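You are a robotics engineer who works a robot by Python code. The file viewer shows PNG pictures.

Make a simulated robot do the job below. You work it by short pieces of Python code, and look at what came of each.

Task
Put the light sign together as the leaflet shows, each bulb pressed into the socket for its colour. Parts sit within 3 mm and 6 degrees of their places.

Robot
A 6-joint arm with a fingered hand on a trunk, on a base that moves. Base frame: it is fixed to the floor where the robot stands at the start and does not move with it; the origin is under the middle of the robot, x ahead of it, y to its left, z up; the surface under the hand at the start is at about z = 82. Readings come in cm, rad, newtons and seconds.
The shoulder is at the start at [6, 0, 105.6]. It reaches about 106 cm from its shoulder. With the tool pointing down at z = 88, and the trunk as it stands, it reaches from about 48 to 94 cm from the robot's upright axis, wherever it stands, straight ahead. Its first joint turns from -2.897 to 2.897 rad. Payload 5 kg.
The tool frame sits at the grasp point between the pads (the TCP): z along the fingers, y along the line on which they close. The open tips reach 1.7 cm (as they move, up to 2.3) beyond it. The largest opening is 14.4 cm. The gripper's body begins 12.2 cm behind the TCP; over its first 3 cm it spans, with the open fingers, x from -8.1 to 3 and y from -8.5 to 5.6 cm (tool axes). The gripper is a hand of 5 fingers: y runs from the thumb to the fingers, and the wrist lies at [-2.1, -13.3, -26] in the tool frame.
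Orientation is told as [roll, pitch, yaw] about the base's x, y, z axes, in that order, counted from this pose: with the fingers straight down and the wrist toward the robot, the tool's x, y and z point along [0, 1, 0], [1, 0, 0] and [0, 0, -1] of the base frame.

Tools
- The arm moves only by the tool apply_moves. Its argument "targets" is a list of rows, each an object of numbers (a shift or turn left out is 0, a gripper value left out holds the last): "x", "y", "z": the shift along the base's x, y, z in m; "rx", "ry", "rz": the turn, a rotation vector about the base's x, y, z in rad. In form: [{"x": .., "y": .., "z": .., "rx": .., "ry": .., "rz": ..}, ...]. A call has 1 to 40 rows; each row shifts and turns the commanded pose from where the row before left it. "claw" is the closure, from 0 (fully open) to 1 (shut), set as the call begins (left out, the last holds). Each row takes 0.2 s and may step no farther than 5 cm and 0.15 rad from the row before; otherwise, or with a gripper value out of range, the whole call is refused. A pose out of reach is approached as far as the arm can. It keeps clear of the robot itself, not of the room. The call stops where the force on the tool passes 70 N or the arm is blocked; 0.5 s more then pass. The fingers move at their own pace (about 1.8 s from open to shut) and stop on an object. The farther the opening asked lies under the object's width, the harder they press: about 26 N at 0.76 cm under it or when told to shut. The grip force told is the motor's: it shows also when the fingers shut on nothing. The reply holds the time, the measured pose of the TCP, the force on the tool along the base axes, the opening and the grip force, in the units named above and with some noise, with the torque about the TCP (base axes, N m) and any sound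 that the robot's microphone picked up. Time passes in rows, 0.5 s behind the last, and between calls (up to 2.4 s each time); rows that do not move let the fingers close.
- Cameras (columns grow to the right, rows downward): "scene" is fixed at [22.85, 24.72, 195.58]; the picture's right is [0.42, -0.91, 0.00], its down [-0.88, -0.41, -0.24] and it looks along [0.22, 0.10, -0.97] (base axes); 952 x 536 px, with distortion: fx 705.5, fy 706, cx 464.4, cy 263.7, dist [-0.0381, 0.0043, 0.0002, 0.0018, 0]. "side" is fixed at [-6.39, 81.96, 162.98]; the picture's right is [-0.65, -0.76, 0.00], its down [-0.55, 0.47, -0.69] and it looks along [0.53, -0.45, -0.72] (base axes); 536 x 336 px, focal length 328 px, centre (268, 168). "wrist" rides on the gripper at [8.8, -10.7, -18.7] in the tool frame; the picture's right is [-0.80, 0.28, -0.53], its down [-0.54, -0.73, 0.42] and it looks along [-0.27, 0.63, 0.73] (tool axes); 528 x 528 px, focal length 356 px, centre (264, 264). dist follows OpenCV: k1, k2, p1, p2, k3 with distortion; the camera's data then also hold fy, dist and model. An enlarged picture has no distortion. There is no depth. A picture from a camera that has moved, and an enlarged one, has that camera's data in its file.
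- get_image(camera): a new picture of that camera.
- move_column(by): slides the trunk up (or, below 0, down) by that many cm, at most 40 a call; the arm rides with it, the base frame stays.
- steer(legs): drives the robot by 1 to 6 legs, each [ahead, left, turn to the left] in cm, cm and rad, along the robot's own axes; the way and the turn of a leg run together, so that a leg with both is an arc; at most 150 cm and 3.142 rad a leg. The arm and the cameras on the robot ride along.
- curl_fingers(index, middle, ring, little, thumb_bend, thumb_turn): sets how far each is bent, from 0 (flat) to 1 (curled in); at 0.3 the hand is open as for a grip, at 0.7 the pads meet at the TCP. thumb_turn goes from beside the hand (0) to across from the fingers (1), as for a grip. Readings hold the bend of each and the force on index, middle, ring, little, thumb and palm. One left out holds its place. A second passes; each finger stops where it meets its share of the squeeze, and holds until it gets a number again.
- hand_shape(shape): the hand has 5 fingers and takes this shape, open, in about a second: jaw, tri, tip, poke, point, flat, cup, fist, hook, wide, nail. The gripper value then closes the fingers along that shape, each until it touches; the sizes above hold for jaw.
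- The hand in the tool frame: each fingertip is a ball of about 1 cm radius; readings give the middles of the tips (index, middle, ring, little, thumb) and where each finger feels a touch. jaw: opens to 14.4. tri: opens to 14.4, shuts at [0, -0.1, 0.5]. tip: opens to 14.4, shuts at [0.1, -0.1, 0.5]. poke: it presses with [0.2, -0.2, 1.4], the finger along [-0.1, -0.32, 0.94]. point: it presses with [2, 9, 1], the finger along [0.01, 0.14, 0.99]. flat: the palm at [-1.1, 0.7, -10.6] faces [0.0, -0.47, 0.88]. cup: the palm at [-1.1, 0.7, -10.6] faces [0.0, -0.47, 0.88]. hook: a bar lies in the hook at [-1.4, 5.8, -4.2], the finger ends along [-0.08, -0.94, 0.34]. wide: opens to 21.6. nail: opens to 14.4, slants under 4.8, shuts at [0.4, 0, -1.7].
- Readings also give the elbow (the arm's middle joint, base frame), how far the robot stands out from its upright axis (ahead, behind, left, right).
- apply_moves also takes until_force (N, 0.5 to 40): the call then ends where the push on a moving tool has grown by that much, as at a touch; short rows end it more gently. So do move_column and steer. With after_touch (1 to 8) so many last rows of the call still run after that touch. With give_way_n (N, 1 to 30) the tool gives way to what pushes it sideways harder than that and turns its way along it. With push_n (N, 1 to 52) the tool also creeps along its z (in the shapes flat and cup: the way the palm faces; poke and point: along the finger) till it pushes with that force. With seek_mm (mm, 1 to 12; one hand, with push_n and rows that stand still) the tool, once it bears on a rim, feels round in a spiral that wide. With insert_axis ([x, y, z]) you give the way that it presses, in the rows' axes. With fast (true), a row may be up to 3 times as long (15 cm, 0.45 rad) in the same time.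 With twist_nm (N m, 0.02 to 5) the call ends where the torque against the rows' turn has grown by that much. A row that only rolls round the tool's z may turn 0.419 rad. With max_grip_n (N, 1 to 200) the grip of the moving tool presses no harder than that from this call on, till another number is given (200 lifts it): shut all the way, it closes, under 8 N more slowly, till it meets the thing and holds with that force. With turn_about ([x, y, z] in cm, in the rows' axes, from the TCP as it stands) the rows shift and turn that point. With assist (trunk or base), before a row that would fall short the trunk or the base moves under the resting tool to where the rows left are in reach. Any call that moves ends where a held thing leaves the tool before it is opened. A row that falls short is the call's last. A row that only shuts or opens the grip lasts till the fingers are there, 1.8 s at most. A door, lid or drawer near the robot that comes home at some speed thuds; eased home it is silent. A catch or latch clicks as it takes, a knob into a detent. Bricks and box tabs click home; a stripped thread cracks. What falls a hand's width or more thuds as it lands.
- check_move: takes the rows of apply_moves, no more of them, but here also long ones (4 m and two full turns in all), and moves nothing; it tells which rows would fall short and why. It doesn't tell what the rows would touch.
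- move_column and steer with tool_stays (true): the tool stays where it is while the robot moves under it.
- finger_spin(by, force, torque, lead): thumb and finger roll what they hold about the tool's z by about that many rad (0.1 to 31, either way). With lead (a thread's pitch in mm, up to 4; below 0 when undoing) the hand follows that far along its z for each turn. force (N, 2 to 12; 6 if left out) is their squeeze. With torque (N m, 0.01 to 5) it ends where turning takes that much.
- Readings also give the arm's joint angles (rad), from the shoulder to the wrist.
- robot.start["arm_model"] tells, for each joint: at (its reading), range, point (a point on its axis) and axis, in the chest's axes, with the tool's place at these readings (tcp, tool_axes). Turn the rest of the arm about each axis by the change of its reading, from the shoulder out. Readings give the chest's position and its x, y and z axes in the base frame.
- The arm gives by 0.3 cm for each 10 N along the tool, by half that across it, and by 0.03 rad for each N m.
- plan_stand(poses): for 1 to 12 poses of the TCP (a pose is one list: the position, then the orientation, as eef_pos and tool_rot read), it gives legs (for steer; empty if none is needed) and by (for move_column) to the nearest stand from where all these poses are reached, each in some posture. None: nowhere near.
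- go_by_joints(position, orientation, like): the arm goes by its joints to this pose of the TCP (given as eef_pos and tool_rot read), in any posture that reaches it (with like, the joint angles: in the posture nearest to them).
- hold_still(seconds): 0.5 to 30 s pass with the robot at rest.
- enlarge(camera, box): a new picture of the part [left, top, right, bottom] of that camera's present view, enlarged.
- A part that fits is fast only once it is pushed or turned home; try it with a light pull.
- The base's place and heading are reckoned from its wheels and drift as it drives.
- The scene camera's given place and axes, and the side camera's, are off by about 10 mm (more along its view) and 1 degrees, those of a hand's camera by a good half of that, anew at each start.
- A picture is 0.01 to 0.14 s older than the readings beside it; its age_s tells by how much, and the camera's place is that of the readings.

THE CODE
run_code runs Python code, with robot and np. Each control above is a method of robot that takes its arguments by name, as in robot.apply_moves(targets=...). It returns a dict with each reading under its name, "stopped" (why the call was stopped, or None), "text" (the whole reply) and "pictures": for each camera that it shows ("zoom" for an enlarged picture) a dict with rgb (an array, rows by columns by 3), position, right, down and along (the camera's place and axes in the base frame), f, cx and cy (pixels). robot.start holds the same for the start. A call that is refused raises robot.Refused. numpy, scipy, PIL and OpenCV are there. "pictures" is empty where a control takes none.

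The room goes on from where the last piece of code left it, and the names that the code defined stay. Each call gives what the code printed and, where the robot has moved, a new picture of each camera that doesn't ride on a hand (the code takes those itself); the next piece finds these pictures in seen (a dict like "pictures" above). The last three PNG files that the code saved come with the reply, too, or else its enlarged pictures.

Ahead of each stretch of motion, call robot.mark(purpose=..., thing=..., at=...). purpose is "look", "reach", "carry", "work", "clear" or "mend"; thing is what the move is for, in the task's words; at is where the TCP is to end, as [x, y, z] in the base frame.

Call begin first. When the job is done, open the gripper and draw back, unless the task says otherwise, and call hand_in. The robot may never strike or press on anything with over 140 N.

Request:
begin()

```text
The code runs in /workdir/runs/start0.
t: 0.0
eef_pos: [52.71, -0.85, 104.93]
tool_rot: [-0.002, 0.0, -0.002]
wrist_force: [-0.2, -0.3, -0.4]
wrist_torque: [0.01, 0.02, 0.02]
grip_width: 14.39
finger_force: 0.0
shape: jaw
bend: [0.3, 0.3, 0.3, 0.3, 0.3, 0.97]
finger forces: [0.0, 0.0, 0.1, 0.0, 0.1, 0.0]
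fingertips: [[0.91, 8.15, 0.44], [-1.64, 8.08, 0.62], [-3.9, 8.28, 0.02], [-6.09, 8.01, -2.63], [0.03, -8.28, 0.29]]
joint angles: [0.089, -0.3, 0.0, 2.201, -0.084, 0.696, -0.33]
elbow: [-0.47, 0.68, 140.89]
trunk travel left (down, up): [-46.5, 12.5]
robot x, y, heading: [-0.01, 0.6, 0.003]
stands out: [63.4, 31.9, 31.9, 31.9]
chest position: [-0.03, -0.01, 105.4]
chest axes: [[1.0, 0.0, -0.0004], [0.0, 1.0, -0.0004], [0.0004, 0.0004, 1.0]]
at 0 s; pictures: scene, side
```

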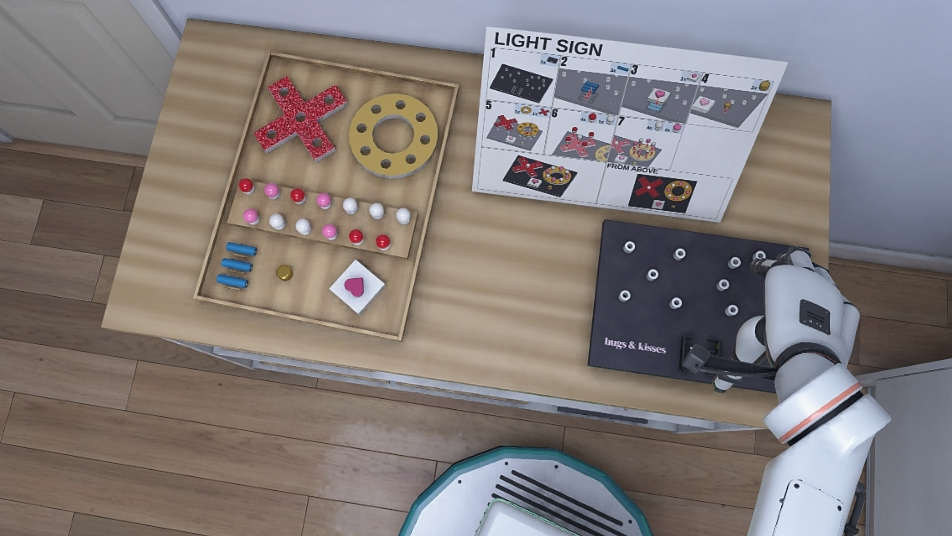

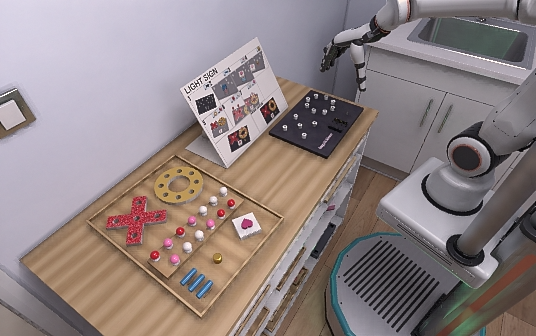

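```python
from PIL import Image
import cv2, json
print(robot.start.keys())
print(robot.start['arm_model'])
def save(p,name):
    Image.fromarray(p['rgb']).save(name)
r=robot.enlarge(camera='scene',box=[470,20,790,230])
print(r.keys(), r['pictures'].keys(), r['pictures']['zoom'].keys(), r['pictures']['zoom']['rgb'].shape)
save(r['pictures']['zoom'],'leaf.png')
print(r['text'])
```

```text
dict_keys(['stopped', 'text', 't', 'eef_pos', 'tool_rot', 'wrist_force', 'wrist_torque', 'grip_width', 'finger_force', 'shape', 'bend', 'finger forces', 'fingertips', 'joint angles', 'elbow', 'trunk travel left (down, up)', 'robot x, y, heading', 'stands out', 'chest position', 'chest axes', 'pictures', 'arm_model'])
{'at': [0.08954, -0.30037, 0.0, 2.20069, -0.08395, 0.69604, -0.33004], 'range': [[-2.86234, 2.86234], [-1.46608, 2.05949], [0.0, 0.0], [0.03491, 2.56563], [-2.86234, 2.86234], [-2.86234, 2.86234], [-3.00197, 3.00197]], 'point': [[5.97, -0.03, -17.14], [5.96, -0.04, 0.03], [2.83, 0.24, 10.16], [-0.75, 0.55, 34.97], [12.88, -0.68, 34.43], [39.18, -3.03, 25.42], [43.39, -3.03, 19.83]], 'axis': [[0.0004, 0.0004, -1.0], [0.0895, 0.996, 0.0004], [0.0, 0.0, 0.0], [0.0895, 0.996, 0.0004], [0.9425, -0.0846, -0.3232], [0.5253, 0.8192, -0.23], [0.6022, 0.0003, -0.7984]], 'slides': [False, False, False, False, False, False, False], 'tcp': [52.52, -0.9, -0.6], 'tool_axes': [[0.0001, 1.0, 0.0004], [1.0, -0.0001, 0.0005], [0.0005, 0.0004, -1.0]]}
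dict_keys(['stopped', 'text', '2.53 times; it has an f, cx and cy of its own', 'pictures']) dict_keys(['zoom']) dict_keys(['position', 'right', 'down', 'along', 'f', 'cx', 'cy', 'age_s', 'rgb']) (537, 952, 3)
2.53 times; it has an f, cx and cy of its own
at 0 s; pictures: leaf.png
```

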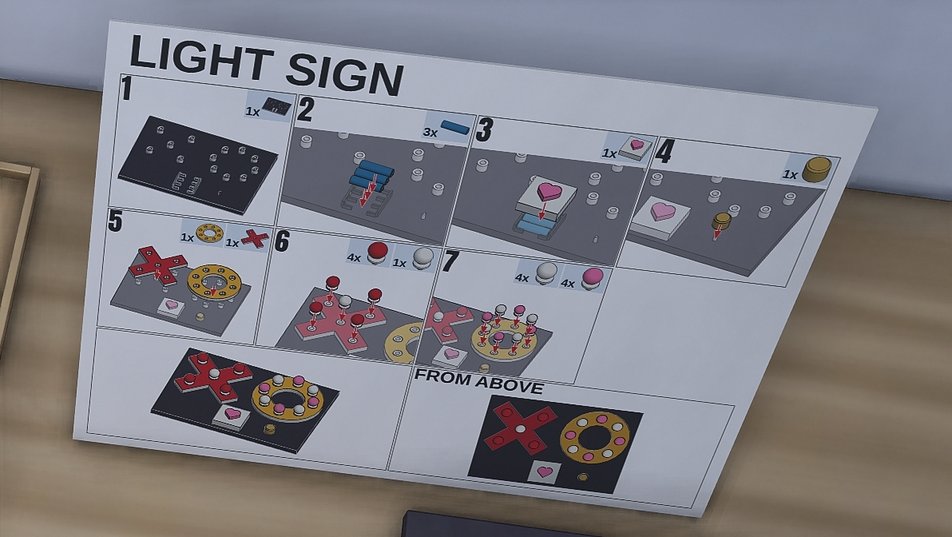

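```python
def zoom(cam,box,name=None):
    r=robot.enlarge(camera=cam,box=[int(b) for b in box]); p=r['pictures']['zoom']
    if name: save(p,name)
    return p
z1=zoom('scene',[480,40,640,130],'z1.png')
z2=zoom('scene',[618,50,778,140],'z2.png')
z3=zoom('scene',[550,100,710,180],'z3.png')
```

```text
at 0 s; pictures: z1.png, z2.png, z3.png
```

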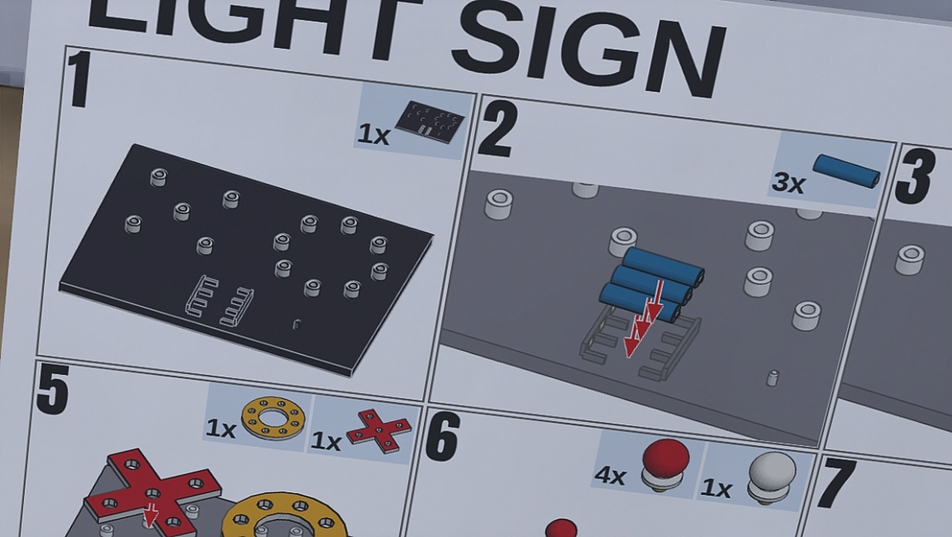

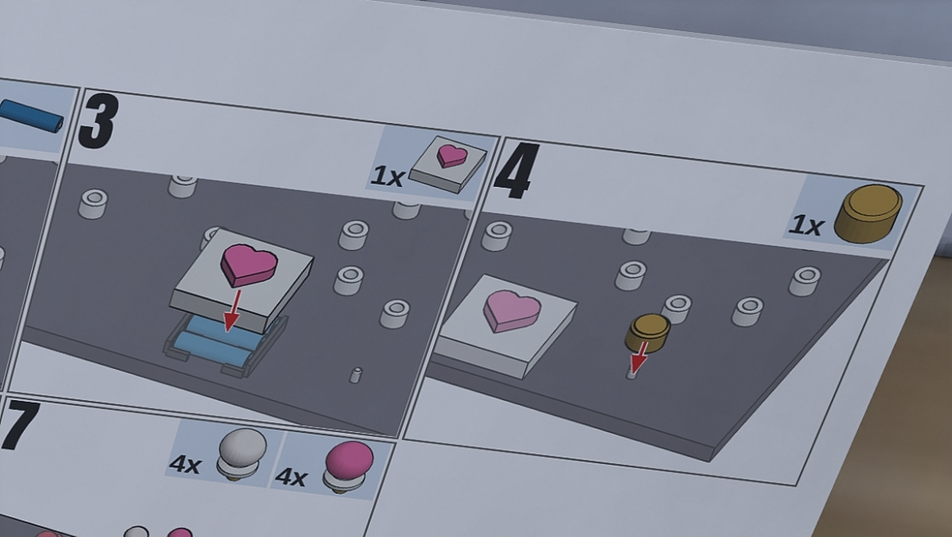

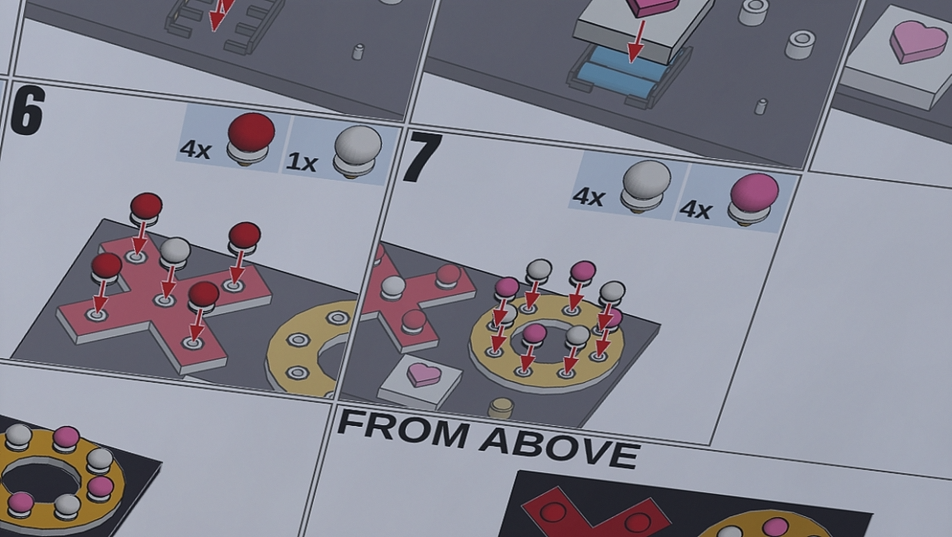

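```python
z4=zoom('scene',[600,150,740,225],'z4.png')
z5=zoom('scene',[470,100,630,205],'z5.png')
z6=zoom('scene',[575,205,830,400],'z6.png')
```

```text
at 0 s; pictures: z4.png, z5.png, z6.png
```

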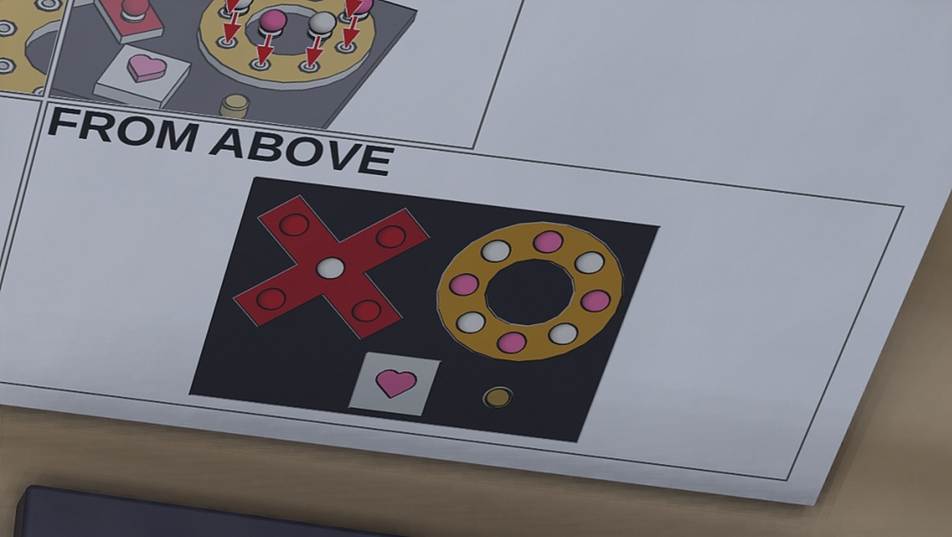

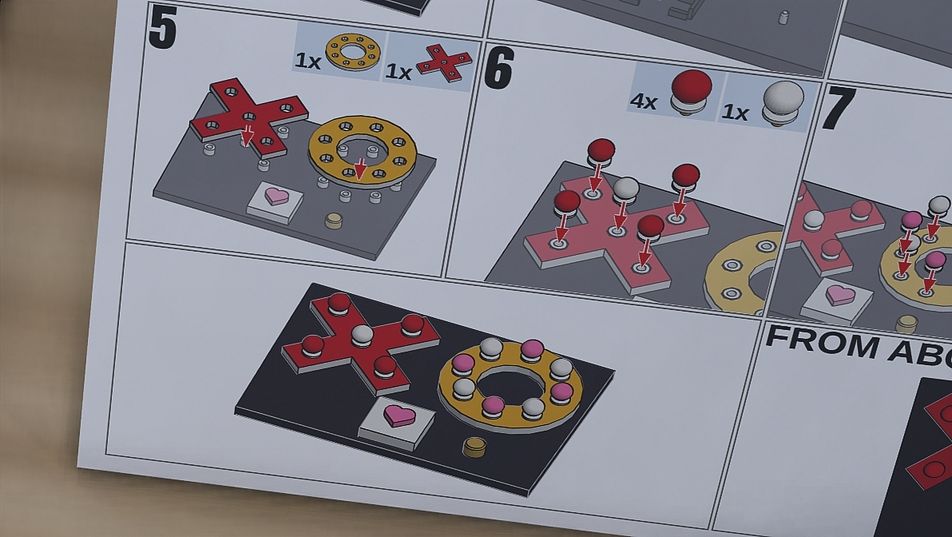

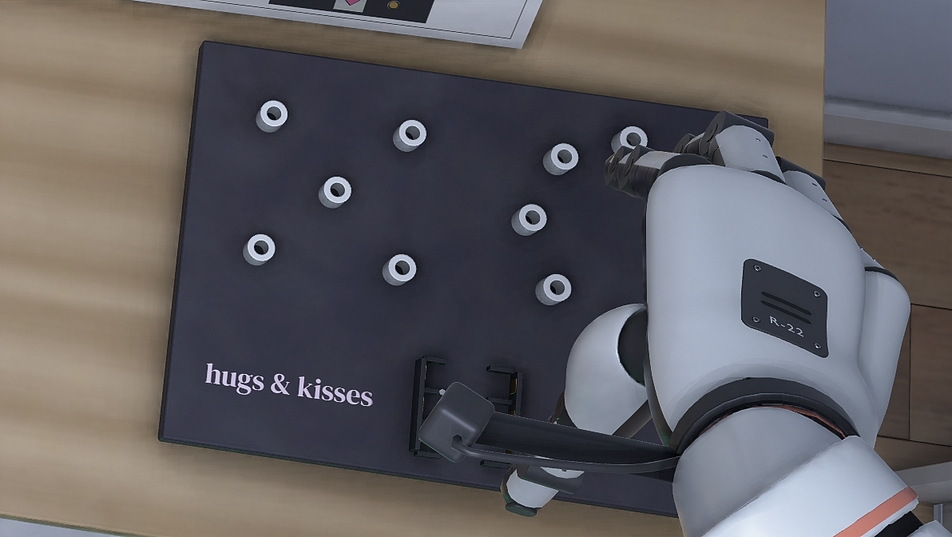

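```python
z7=zoom('scene',[235,60,455,190],'z7.png')
z8=zoom('scene',[215,165,435,270],'z8.png')
z9=zoom('scene',[200,220,410,340],'z9.png')
```

```text
at 0 s; pictures: z7.png, z8.png, z9.png
```

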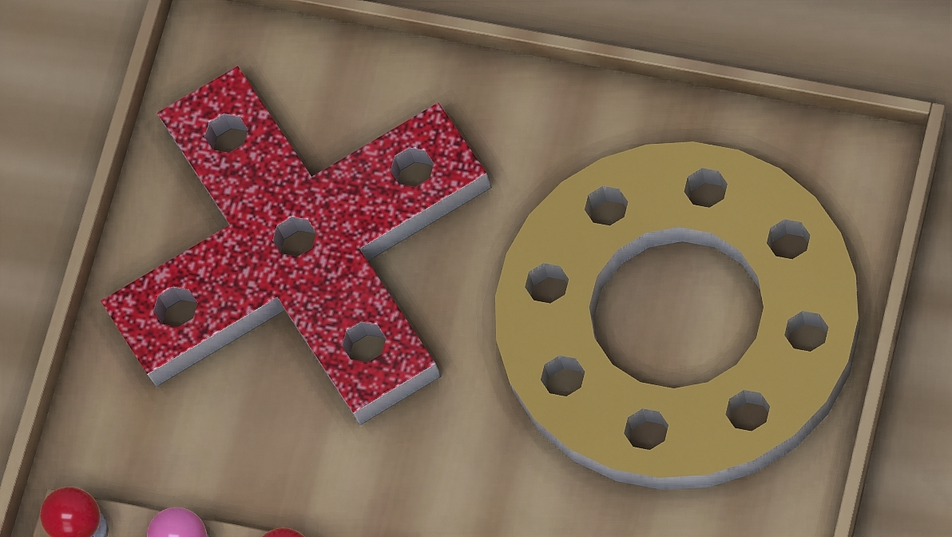

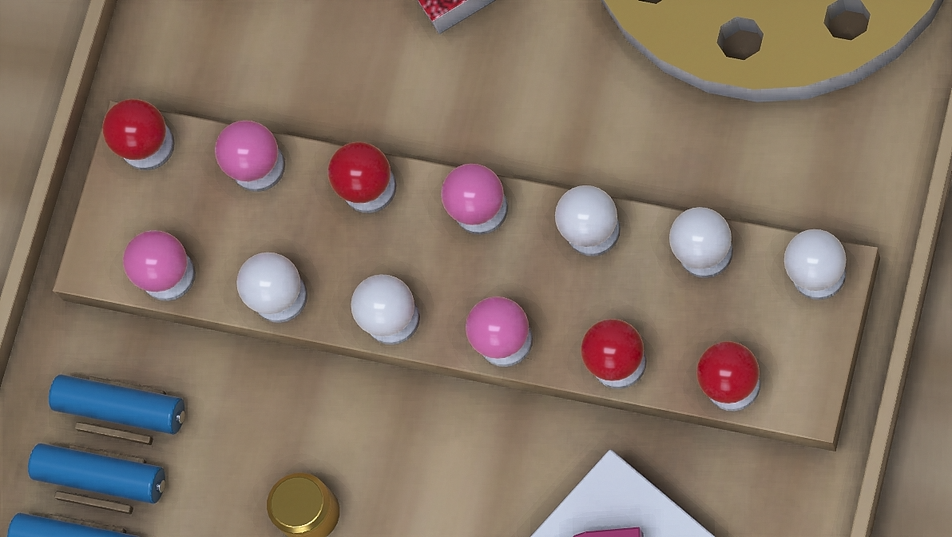

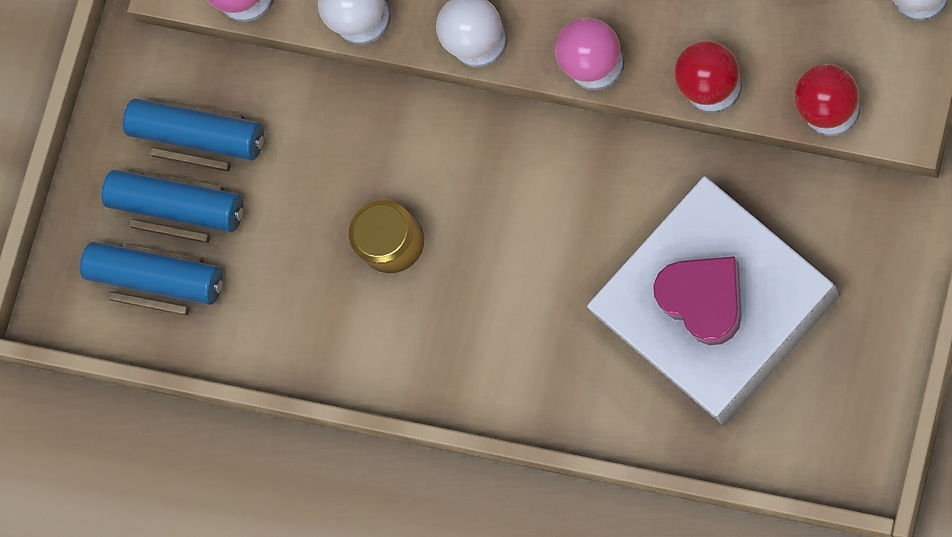

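```python
r=robot.get_image(camera='wrist'); pw=r['pictures']['wrist']; 
print({k:v for k,v in pw.items() if k!='rgb'})
print({k:v for k,v in robot.start['pictures']['scene'].items() if k!='rgb'})
print({k:v for k,v in robot.start['pictures']['side'].items() if k!='rgb'})
Image.fromarray(pw['rgb']).resize((1056,1056),Image.LANCZOS).save('w.png')
s1=zoom('side',[265,80,375,165],'s1.png')
s2=zoom('side',[130,170,290,320],'s2.png')
```

```text
{'position': array([ 41.88,   7.99, 123.67]), 'right': array([ 0.2837, -0.7962,  0.5344]), 'down': array([-0.7263, -0.5423, -0.4223]), 'along': array([ 0.6261, -0.2683, -0.7321]), 'f': 355.7, 'cx': 264.0, 'cy': 264.0, 'age_s': 0.041}
{'position': array([ 22.85,  24.72, 195.58]), 'right': array([ 0.421 , -0.9071,  0.    ]), 'down': array([-0.8801, -0.4085, -0.2421]), 'along': array([ 0.2196,  0.1019, -0.9702]), 'f': 705.5, 'cx': 464.4, 'cy': 263.7, 'fy': 706.0, 'dist': array([-0.0381,  0.0043,  0.0002,  0.0018,  0.    ]), 'model': 'radial', 'age_s': 0.036}
{'position': array([ -6.39,  81.96, 162.98]), 'right': array([-0.6499, -0.76  ,  0.    ]), 'down': array([-0.5465,  0.4673, -0.695 ]), 'along': array([ 0.5282, -0.4517, -0.719 ]), 'f': 328.4, 'cx': 268.0, 'cy': 168.0, 'age_s': 0.095}
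at 0 s; pictures: w.png, s1.png, s2.png
```

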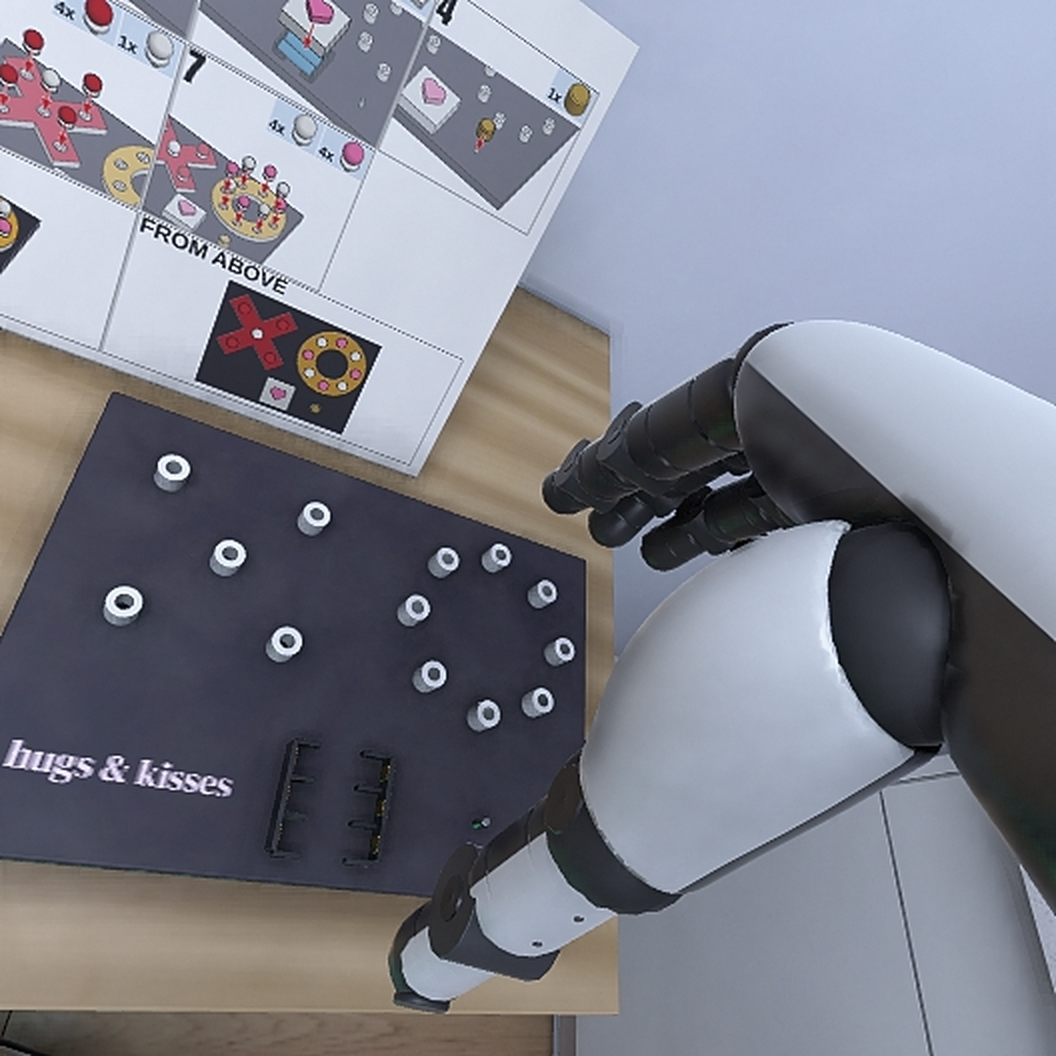

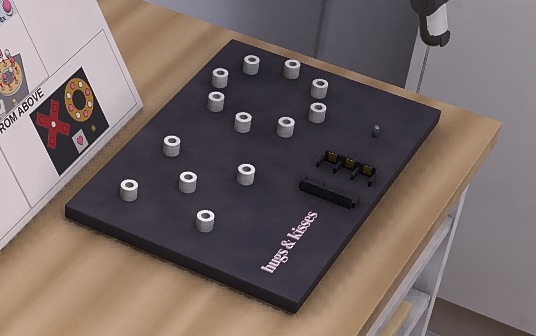

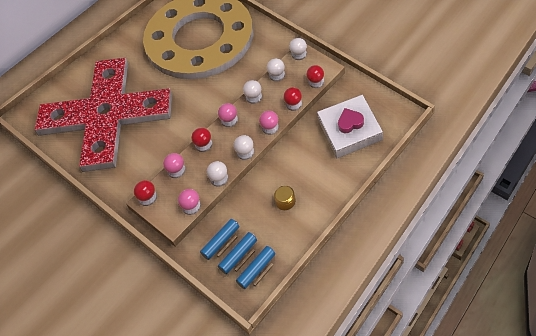

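```python
def gam(p,name,g=0.5,scale=1):
    a=(255*(p['rgb']/255.)**g).astype(np.uint8)
    im=Image.fromarray(a)
    if scale!=1: im=im.resize((int(im.width*scale),int(im.height*scale)),Image.LANCZOS)
    im.save(name)
w1=zoom('wrist',[120,355,210,445]); gam(w1,'w1.png',0.5,2)
z=zoom('scene',[560,62,640,107]); 
a=Image.fromarray(z['rgb']); print(a.size); 
gam(z,'z.png',0.8,1.3)
s=zoom('side',[315,105,365,140]); gam(s,'s.png',0.5,2)
```

```text
(952, 537)
at 0 s; pictures: w1.png, z.png, s.png
```

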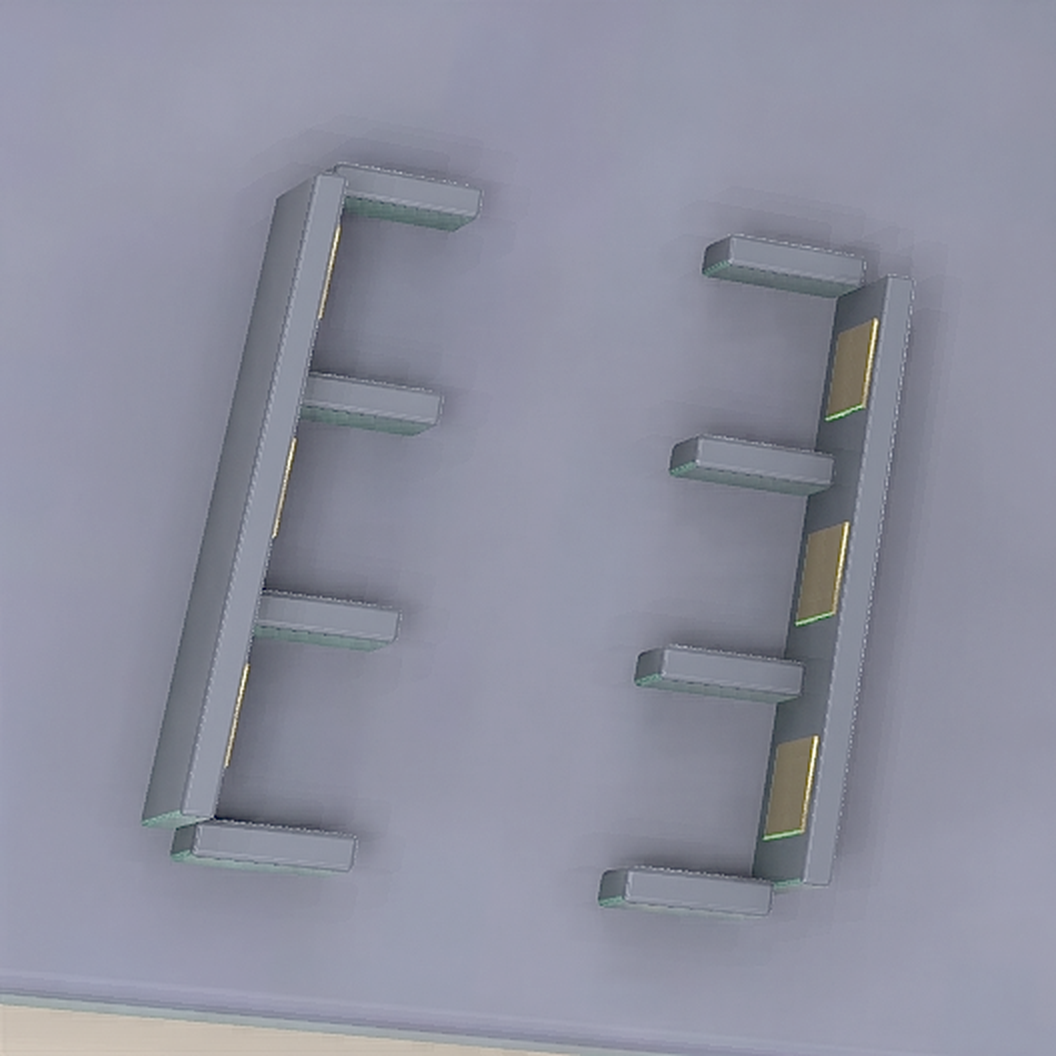

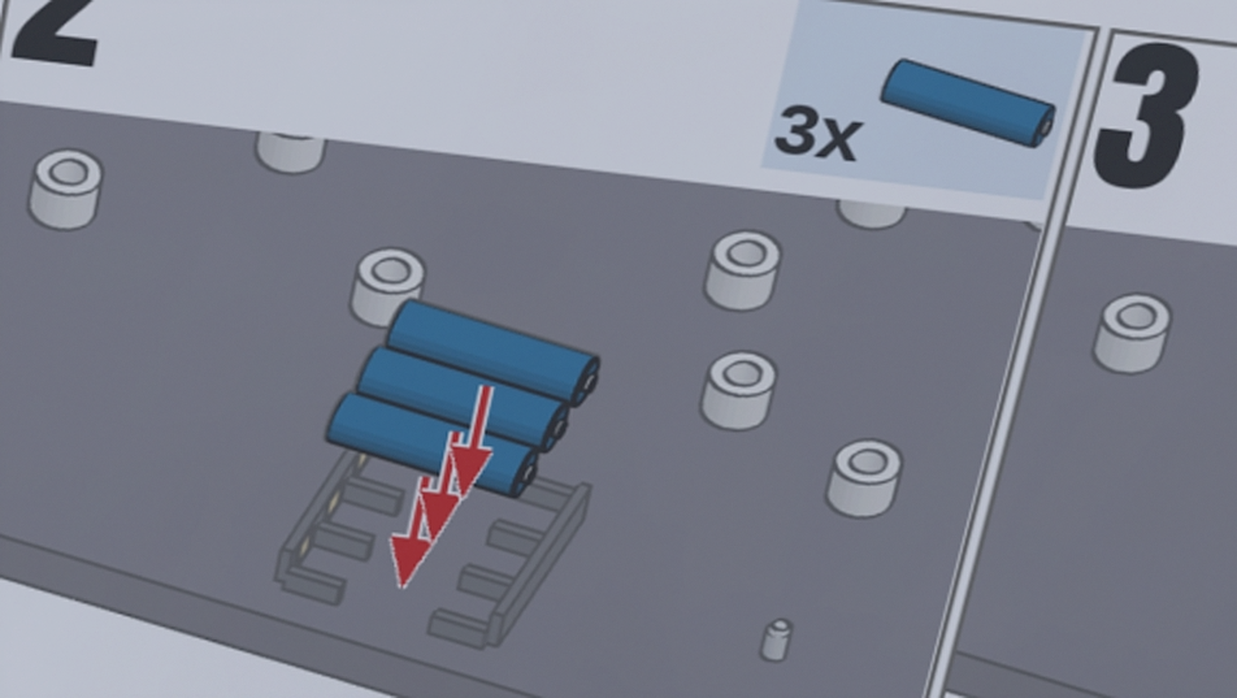

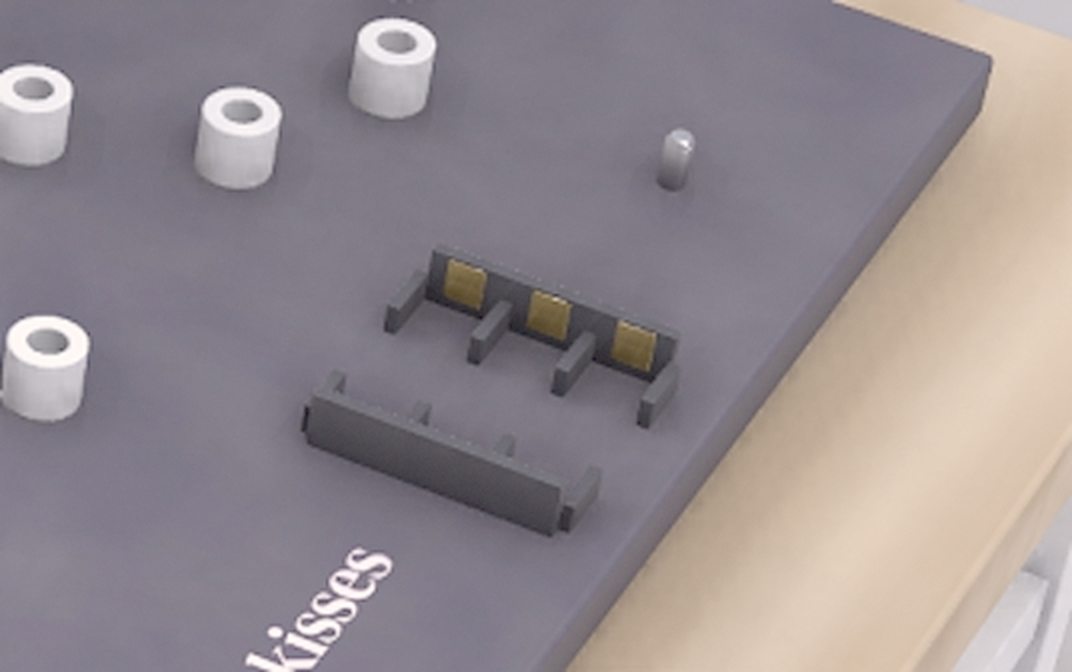

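```python
from scipy.spatial.transform import Rotation as Rot
from scipy.optimize import least_squares
np.set_printoptions(precision=3,suppress=True,linewidth=160)
def ray(p,u,v):
    fy=p.get('fy',p['f'])
    x=(u-p['cx'])/p['f']; y=(v-p['cy'])/fy
    if 'dist' in p and p['dist'] is not None:
        K=np.array([[p['f'],0,p['cx']],[0,fy,p['cy']],[0,0,1.]])
        x,y=cv2.undistortPoints(np.array([[[u,v]]],float),K,np.array(p['dist'],float))[0,0]
    d=x*np.array(p['right'])+y*np.array(p['down'])+np.array(p['along'])
    return np.array(p['position'],float),d/np.linalg.norm(d)
def onz(p,u,v,z):
    o,d=ray(p,u,v); return o+d*(z-o[2])/d[2]
def proj(p,P):
    q=np.array(P,float)-p['position']
    x=q@p['right']; y=q@p['down']; z=q@p['along']
    return np.stack([p['cx']+p['f']*x/z,p['cy']+p.get('fy',p['f'])*y/z],-1)
def tri(rays):
    A=np.zeros((3,3));b=np.zeros(3)
    for o,d in rays:
        M=np.eye(3)-np.outer(d,d);A+=M;b+=M@o
    P=np.linalg.solve(A,b)
    return P,[np.linalg.norm(np.cross(P-o,d)) for o,d in rays]
for nm in ['z6','s1','w1','z7']:
    print(nm,{k:v for k,v in globals()[nm].items() if k!='rgb'})
wb=zoom('wrist',[40,190,300,450]); gam(wb,'wb.png',0.8,2)
# rough
sc={'X_c':(336,191),'X_tl':(273,114),'X_tr':(411,133),'X_bl':(260,247),'X_br':(401,268)}
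sd={'X_c':(188,177),'X_tl':(129,185),'X_tr':(172,141),'X_bl':(205,215),'X_br':(246,169)}
wr={'X_c':(229,555),'X_tl':(173,469),'X_tr':(316,516),'X_bl':(124,603),'X_br':(286,641)}
for k in sc:
    a=ray(z6,*sc[k]);b=ray(s1,*sd[k]);c=ray(pw,wr[k][0]/2,wr[k][1]/2)
    print(k,tri([a,b]),tri([a,c]),tri([b,c]))
```

```text
z6 {'position': array([ 22.85,  24.72, 195.58]), 'right': array([ 0.421, -0.907,  0.   ]), 'down': array([-0.88 , -0.408, -0.242]), 'along': array([ 0.22 ,  0.102, -0.97 ]), 'f': 1925.6, 'cx': -178.3, 'cy': 161.5, 'age_s': 0.036}
s1 {'position': array([ -6.39,  81.96, 162.98]), 'right': array([-0.65, -0.76,  0.  ]), 'down': array([-0.546,  0.467, -0.695]), 'along': array([ 0.528, -0.452, -0.719]), 'f': 1298.3, 'cx': 62.4, 'cy': 347.9, 'age_s': 0.095}
w1 {'position': array([ 41.88,   7.99, 123.67]), 'right': array([ 0.284, -0.796,  0.534]), 'down': array([-0.726, -0.542, -0.422]), 'along': array([ 0.626, -0.268, -0.732]), 'f': 2086.8, 'cx': 844.8, 'cy': -533.9, 'age_s': 0.041}
z7 {'position': array([ 22.85,  24.72, 195.58]), 'right': array([ 0.421, -0.907,  0.   ]), 'down': array([-0.88 , -0.408, -0.242]), 'along': array([ 0.22 ,  0.102, -0.97 ]), 'f': 2878.0, 'cx': 967.5, 'cy': 837.4, 'age_s': 0.036}
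X_c (array([59.837,  8.454, 84.696]), [np.float64(0.8203578078138773), np.float64(0.8203578078138716)]) (array([55.939,  9.444, 94.84 ]), [np.float64(0.16539974106603456), np.float64(0.16539974106604055)]) (array([60.219,  9.658, 85.688]), [np.float64(0.3556875575660287), np.float64(0.3556875575660357)])
X_tl (array([62.656, 13.576, 84.666]), [np.float64(0.7978757588268872), np.float64(0.7978757588268821)]) (array([59.518, 13.795, 92.112]), [np.float64(0.21292881743399752), np.float64(0.21292881743399603)]) (array([62.949, 14.722, 85.721]), [np.float64(0.3444132279995278), np.float64(0.34441322799951934)])
X_tr (array([65.02 ,  5.651, 84.64 ]), [np.float64(0.775374561806766), np.float64(0.7753745618067603)]) (array([60.786,  7.054, 93.746]), [np.float64(0.23864307742465882), np.float64(0.23864307742466617)]) (array([65.19 ,  6.965, 85.797]), [np.float64(0.35991774864362386), np.float64(0.35991774864363485)])
X_bl (array([54.753, 11.271, 84.775]), [np.float64(0.790126336583237), np.float64(0.7901263365832506)]) (array([52.275, 11.718, 93.146]), [np.float64(0.5723285878528498), np.float64(0.5723285878528491)]) (array([55.25 , 12.322, 85.579]), [np.float64(0.332277059762239), np.float64(0.3322770597622546)])
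X_br (array([57.111,  3.305, 84.684]), [np.float64(0.8107418034955625), np.float64(0.8107418034955691)]) (array([ 51.551,   6.045, 100.743]), [np.float64(0.01240875701376724), np.float64(0.012408757013777345)]) (array([57.533,  4.613, 85.657]), [np.float64(0.3960170259686728), np.float64(0.39601702596868815)])
at 0 s; pictures: wb.png
```

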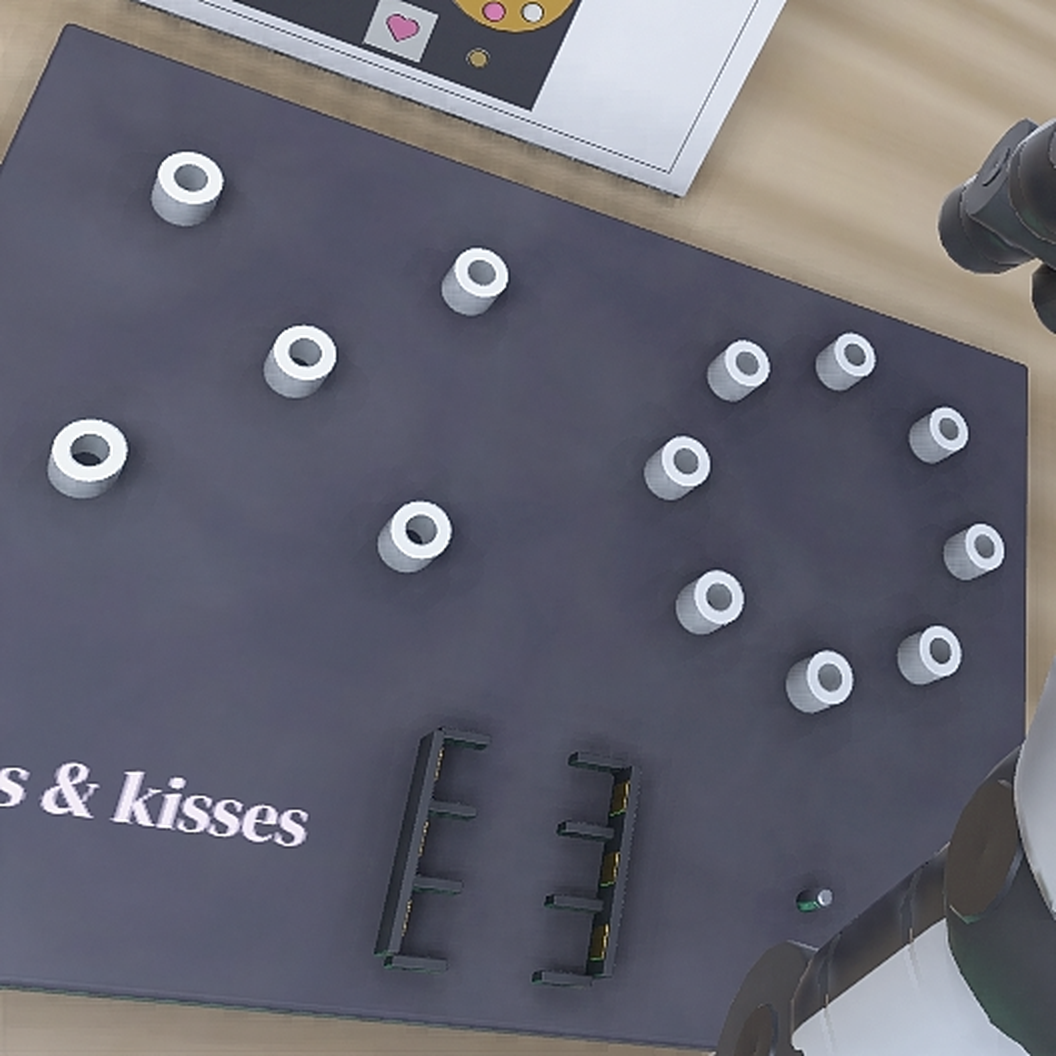

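```python
def mosaic(cam,box,k=6,W=None):
    """stitch enlarged pictures to one picture at k-times scale (undistorted)"""
    sz={'scene':(952,536),'side':(536,336),'wrist':(528,528)}[cam]
    tw,th=sz[0]/k,sz[1]/k
    x0,y0,x1,y1=box
    nx=max(1,int(np.ceil((x1-x0-tw)/(tw*0.85)))+1); ny=max(1,int(np.ceil((y1-y0-th)/(th*0.85)))+1)
    xs=np.linspace(x0,max(x0,x1-tw),nx); ys=np.linspace(y0,max(y0,y1-th),ny)
    tiles=[]
    for y in ys:
        for x in xs:
            xi,yi=int(round(x)),int(round(y))
            xi=min(xi,sz[0]-int(np.ceil(tw))); yi=min(yi,sz[1]-int(np.ceil(th)))
            tiles.append(zoom(cam,[xi,yi,xi+int(np.ceil(tw)),yi+int(np.ceil(th))]))
    f0={'scene':705.5,'side':328.4,'wrist':355.7}[cam]
    F=f0*k
    mn=np.array([1e9,1e9]);mx=-mn
    for t in tiles:
        h,w=t['rgb'].shape[:2]
        mn=np.minimum(mn,[(0-t['cx'])/t['f']*F,(0-t['cy'])/t['f']*F]); mx=np.maximum(mx,[(w-t['cx'])/t['f']*F,(h-t['cy'])/t['f']*F])
    cx,cy=-np.floor(mn); Wd,Hd=(np.ceil(mx)-np.floor(mn)).astype(int)
    acc=np.zeros((Hd,Wd,3),np.float32); ws=np.zeros((Hd,Wd),np.float32)
    for t in tiles:
        h,w=t['rgb'].shape[:2]; s=F/t['f']
        # pixel centres at index+0.5
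        M=np.array([[s,0,cx+s*(0.5-t['cx'])-0.5],[0,s,cy+s*(0.5-t['cy'])-0.5]])
        wy=np.minimum(np.arange(h)+1,h-np.arange(h)); wx=np.minimum(np.arange(w)+1,w-np.arange(w))
        wt=np.minimum(np.minimum.outer(wy,wx)-2,30).clip(0.001).astype(np.float32)
        a=cv2.warpAffine(t['rgb'].astype(np.float32),M,(Wd,Hd),flags=cv2.INTER_CUBIC,borderMode=cv2.BORDER_REPLICATE); b=cv2.warpAffine(wt,M,(Wd,Hd))
        acc+=a*b[...,None]; ws+=b
    out=dict(tiles[0]); out.update(rgb=(acc/np.maximum(ws,1e-6)[...,None]).clip(0,255).astype(np.uint8),f=F,cx=cx,cy=cy)
    for kk in ['position','right','down','along']:
        out[kk]=np.mean([t[kk] for t in tiles],0)
    out['ntiles']=len(tiles)
    return out
import time
t0=time.time()
S_tray=mosaic('scene',[180,40,470,350],5); S_board=mosaic('scene',[580,205,830,400],5)
D_tray=mosaic('side',[80,145,290,325],5); D_board=mosaic('side',[262,84,372,165],6)
W0=mosaic('wrist',[0,185,310,460],5)
print(time.time()-t0,[ (m['rgb'].shape,m['ntiles']) for m in [S_tray,S_board,D_tray,D_board,W0]])
save(S_tray,'a.png');save(D_tray,'b.png');save(W0,'c.png')
print([repr(v) for v in W0['right']], [repr(v) for v in pw['right']])
```

```text
32.33578372001648 [((1573, 1481, 3), 8), ((991, 1272, 3), 4), ((905, 1059, 3), 9), ((490, 666, 3), 4), ((1375, 1550, 3), 12)]
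['np.float64(0.2837)', 'np.float64(-0.7961999999999999)', 'np.float64(0.5343999999999999)'] ['np.float64(0.2837)', 'np.float64(-0.7962)', 'np.float64(0.5344)']
at 0 s; pictures: a.png, b.png, c.png
```

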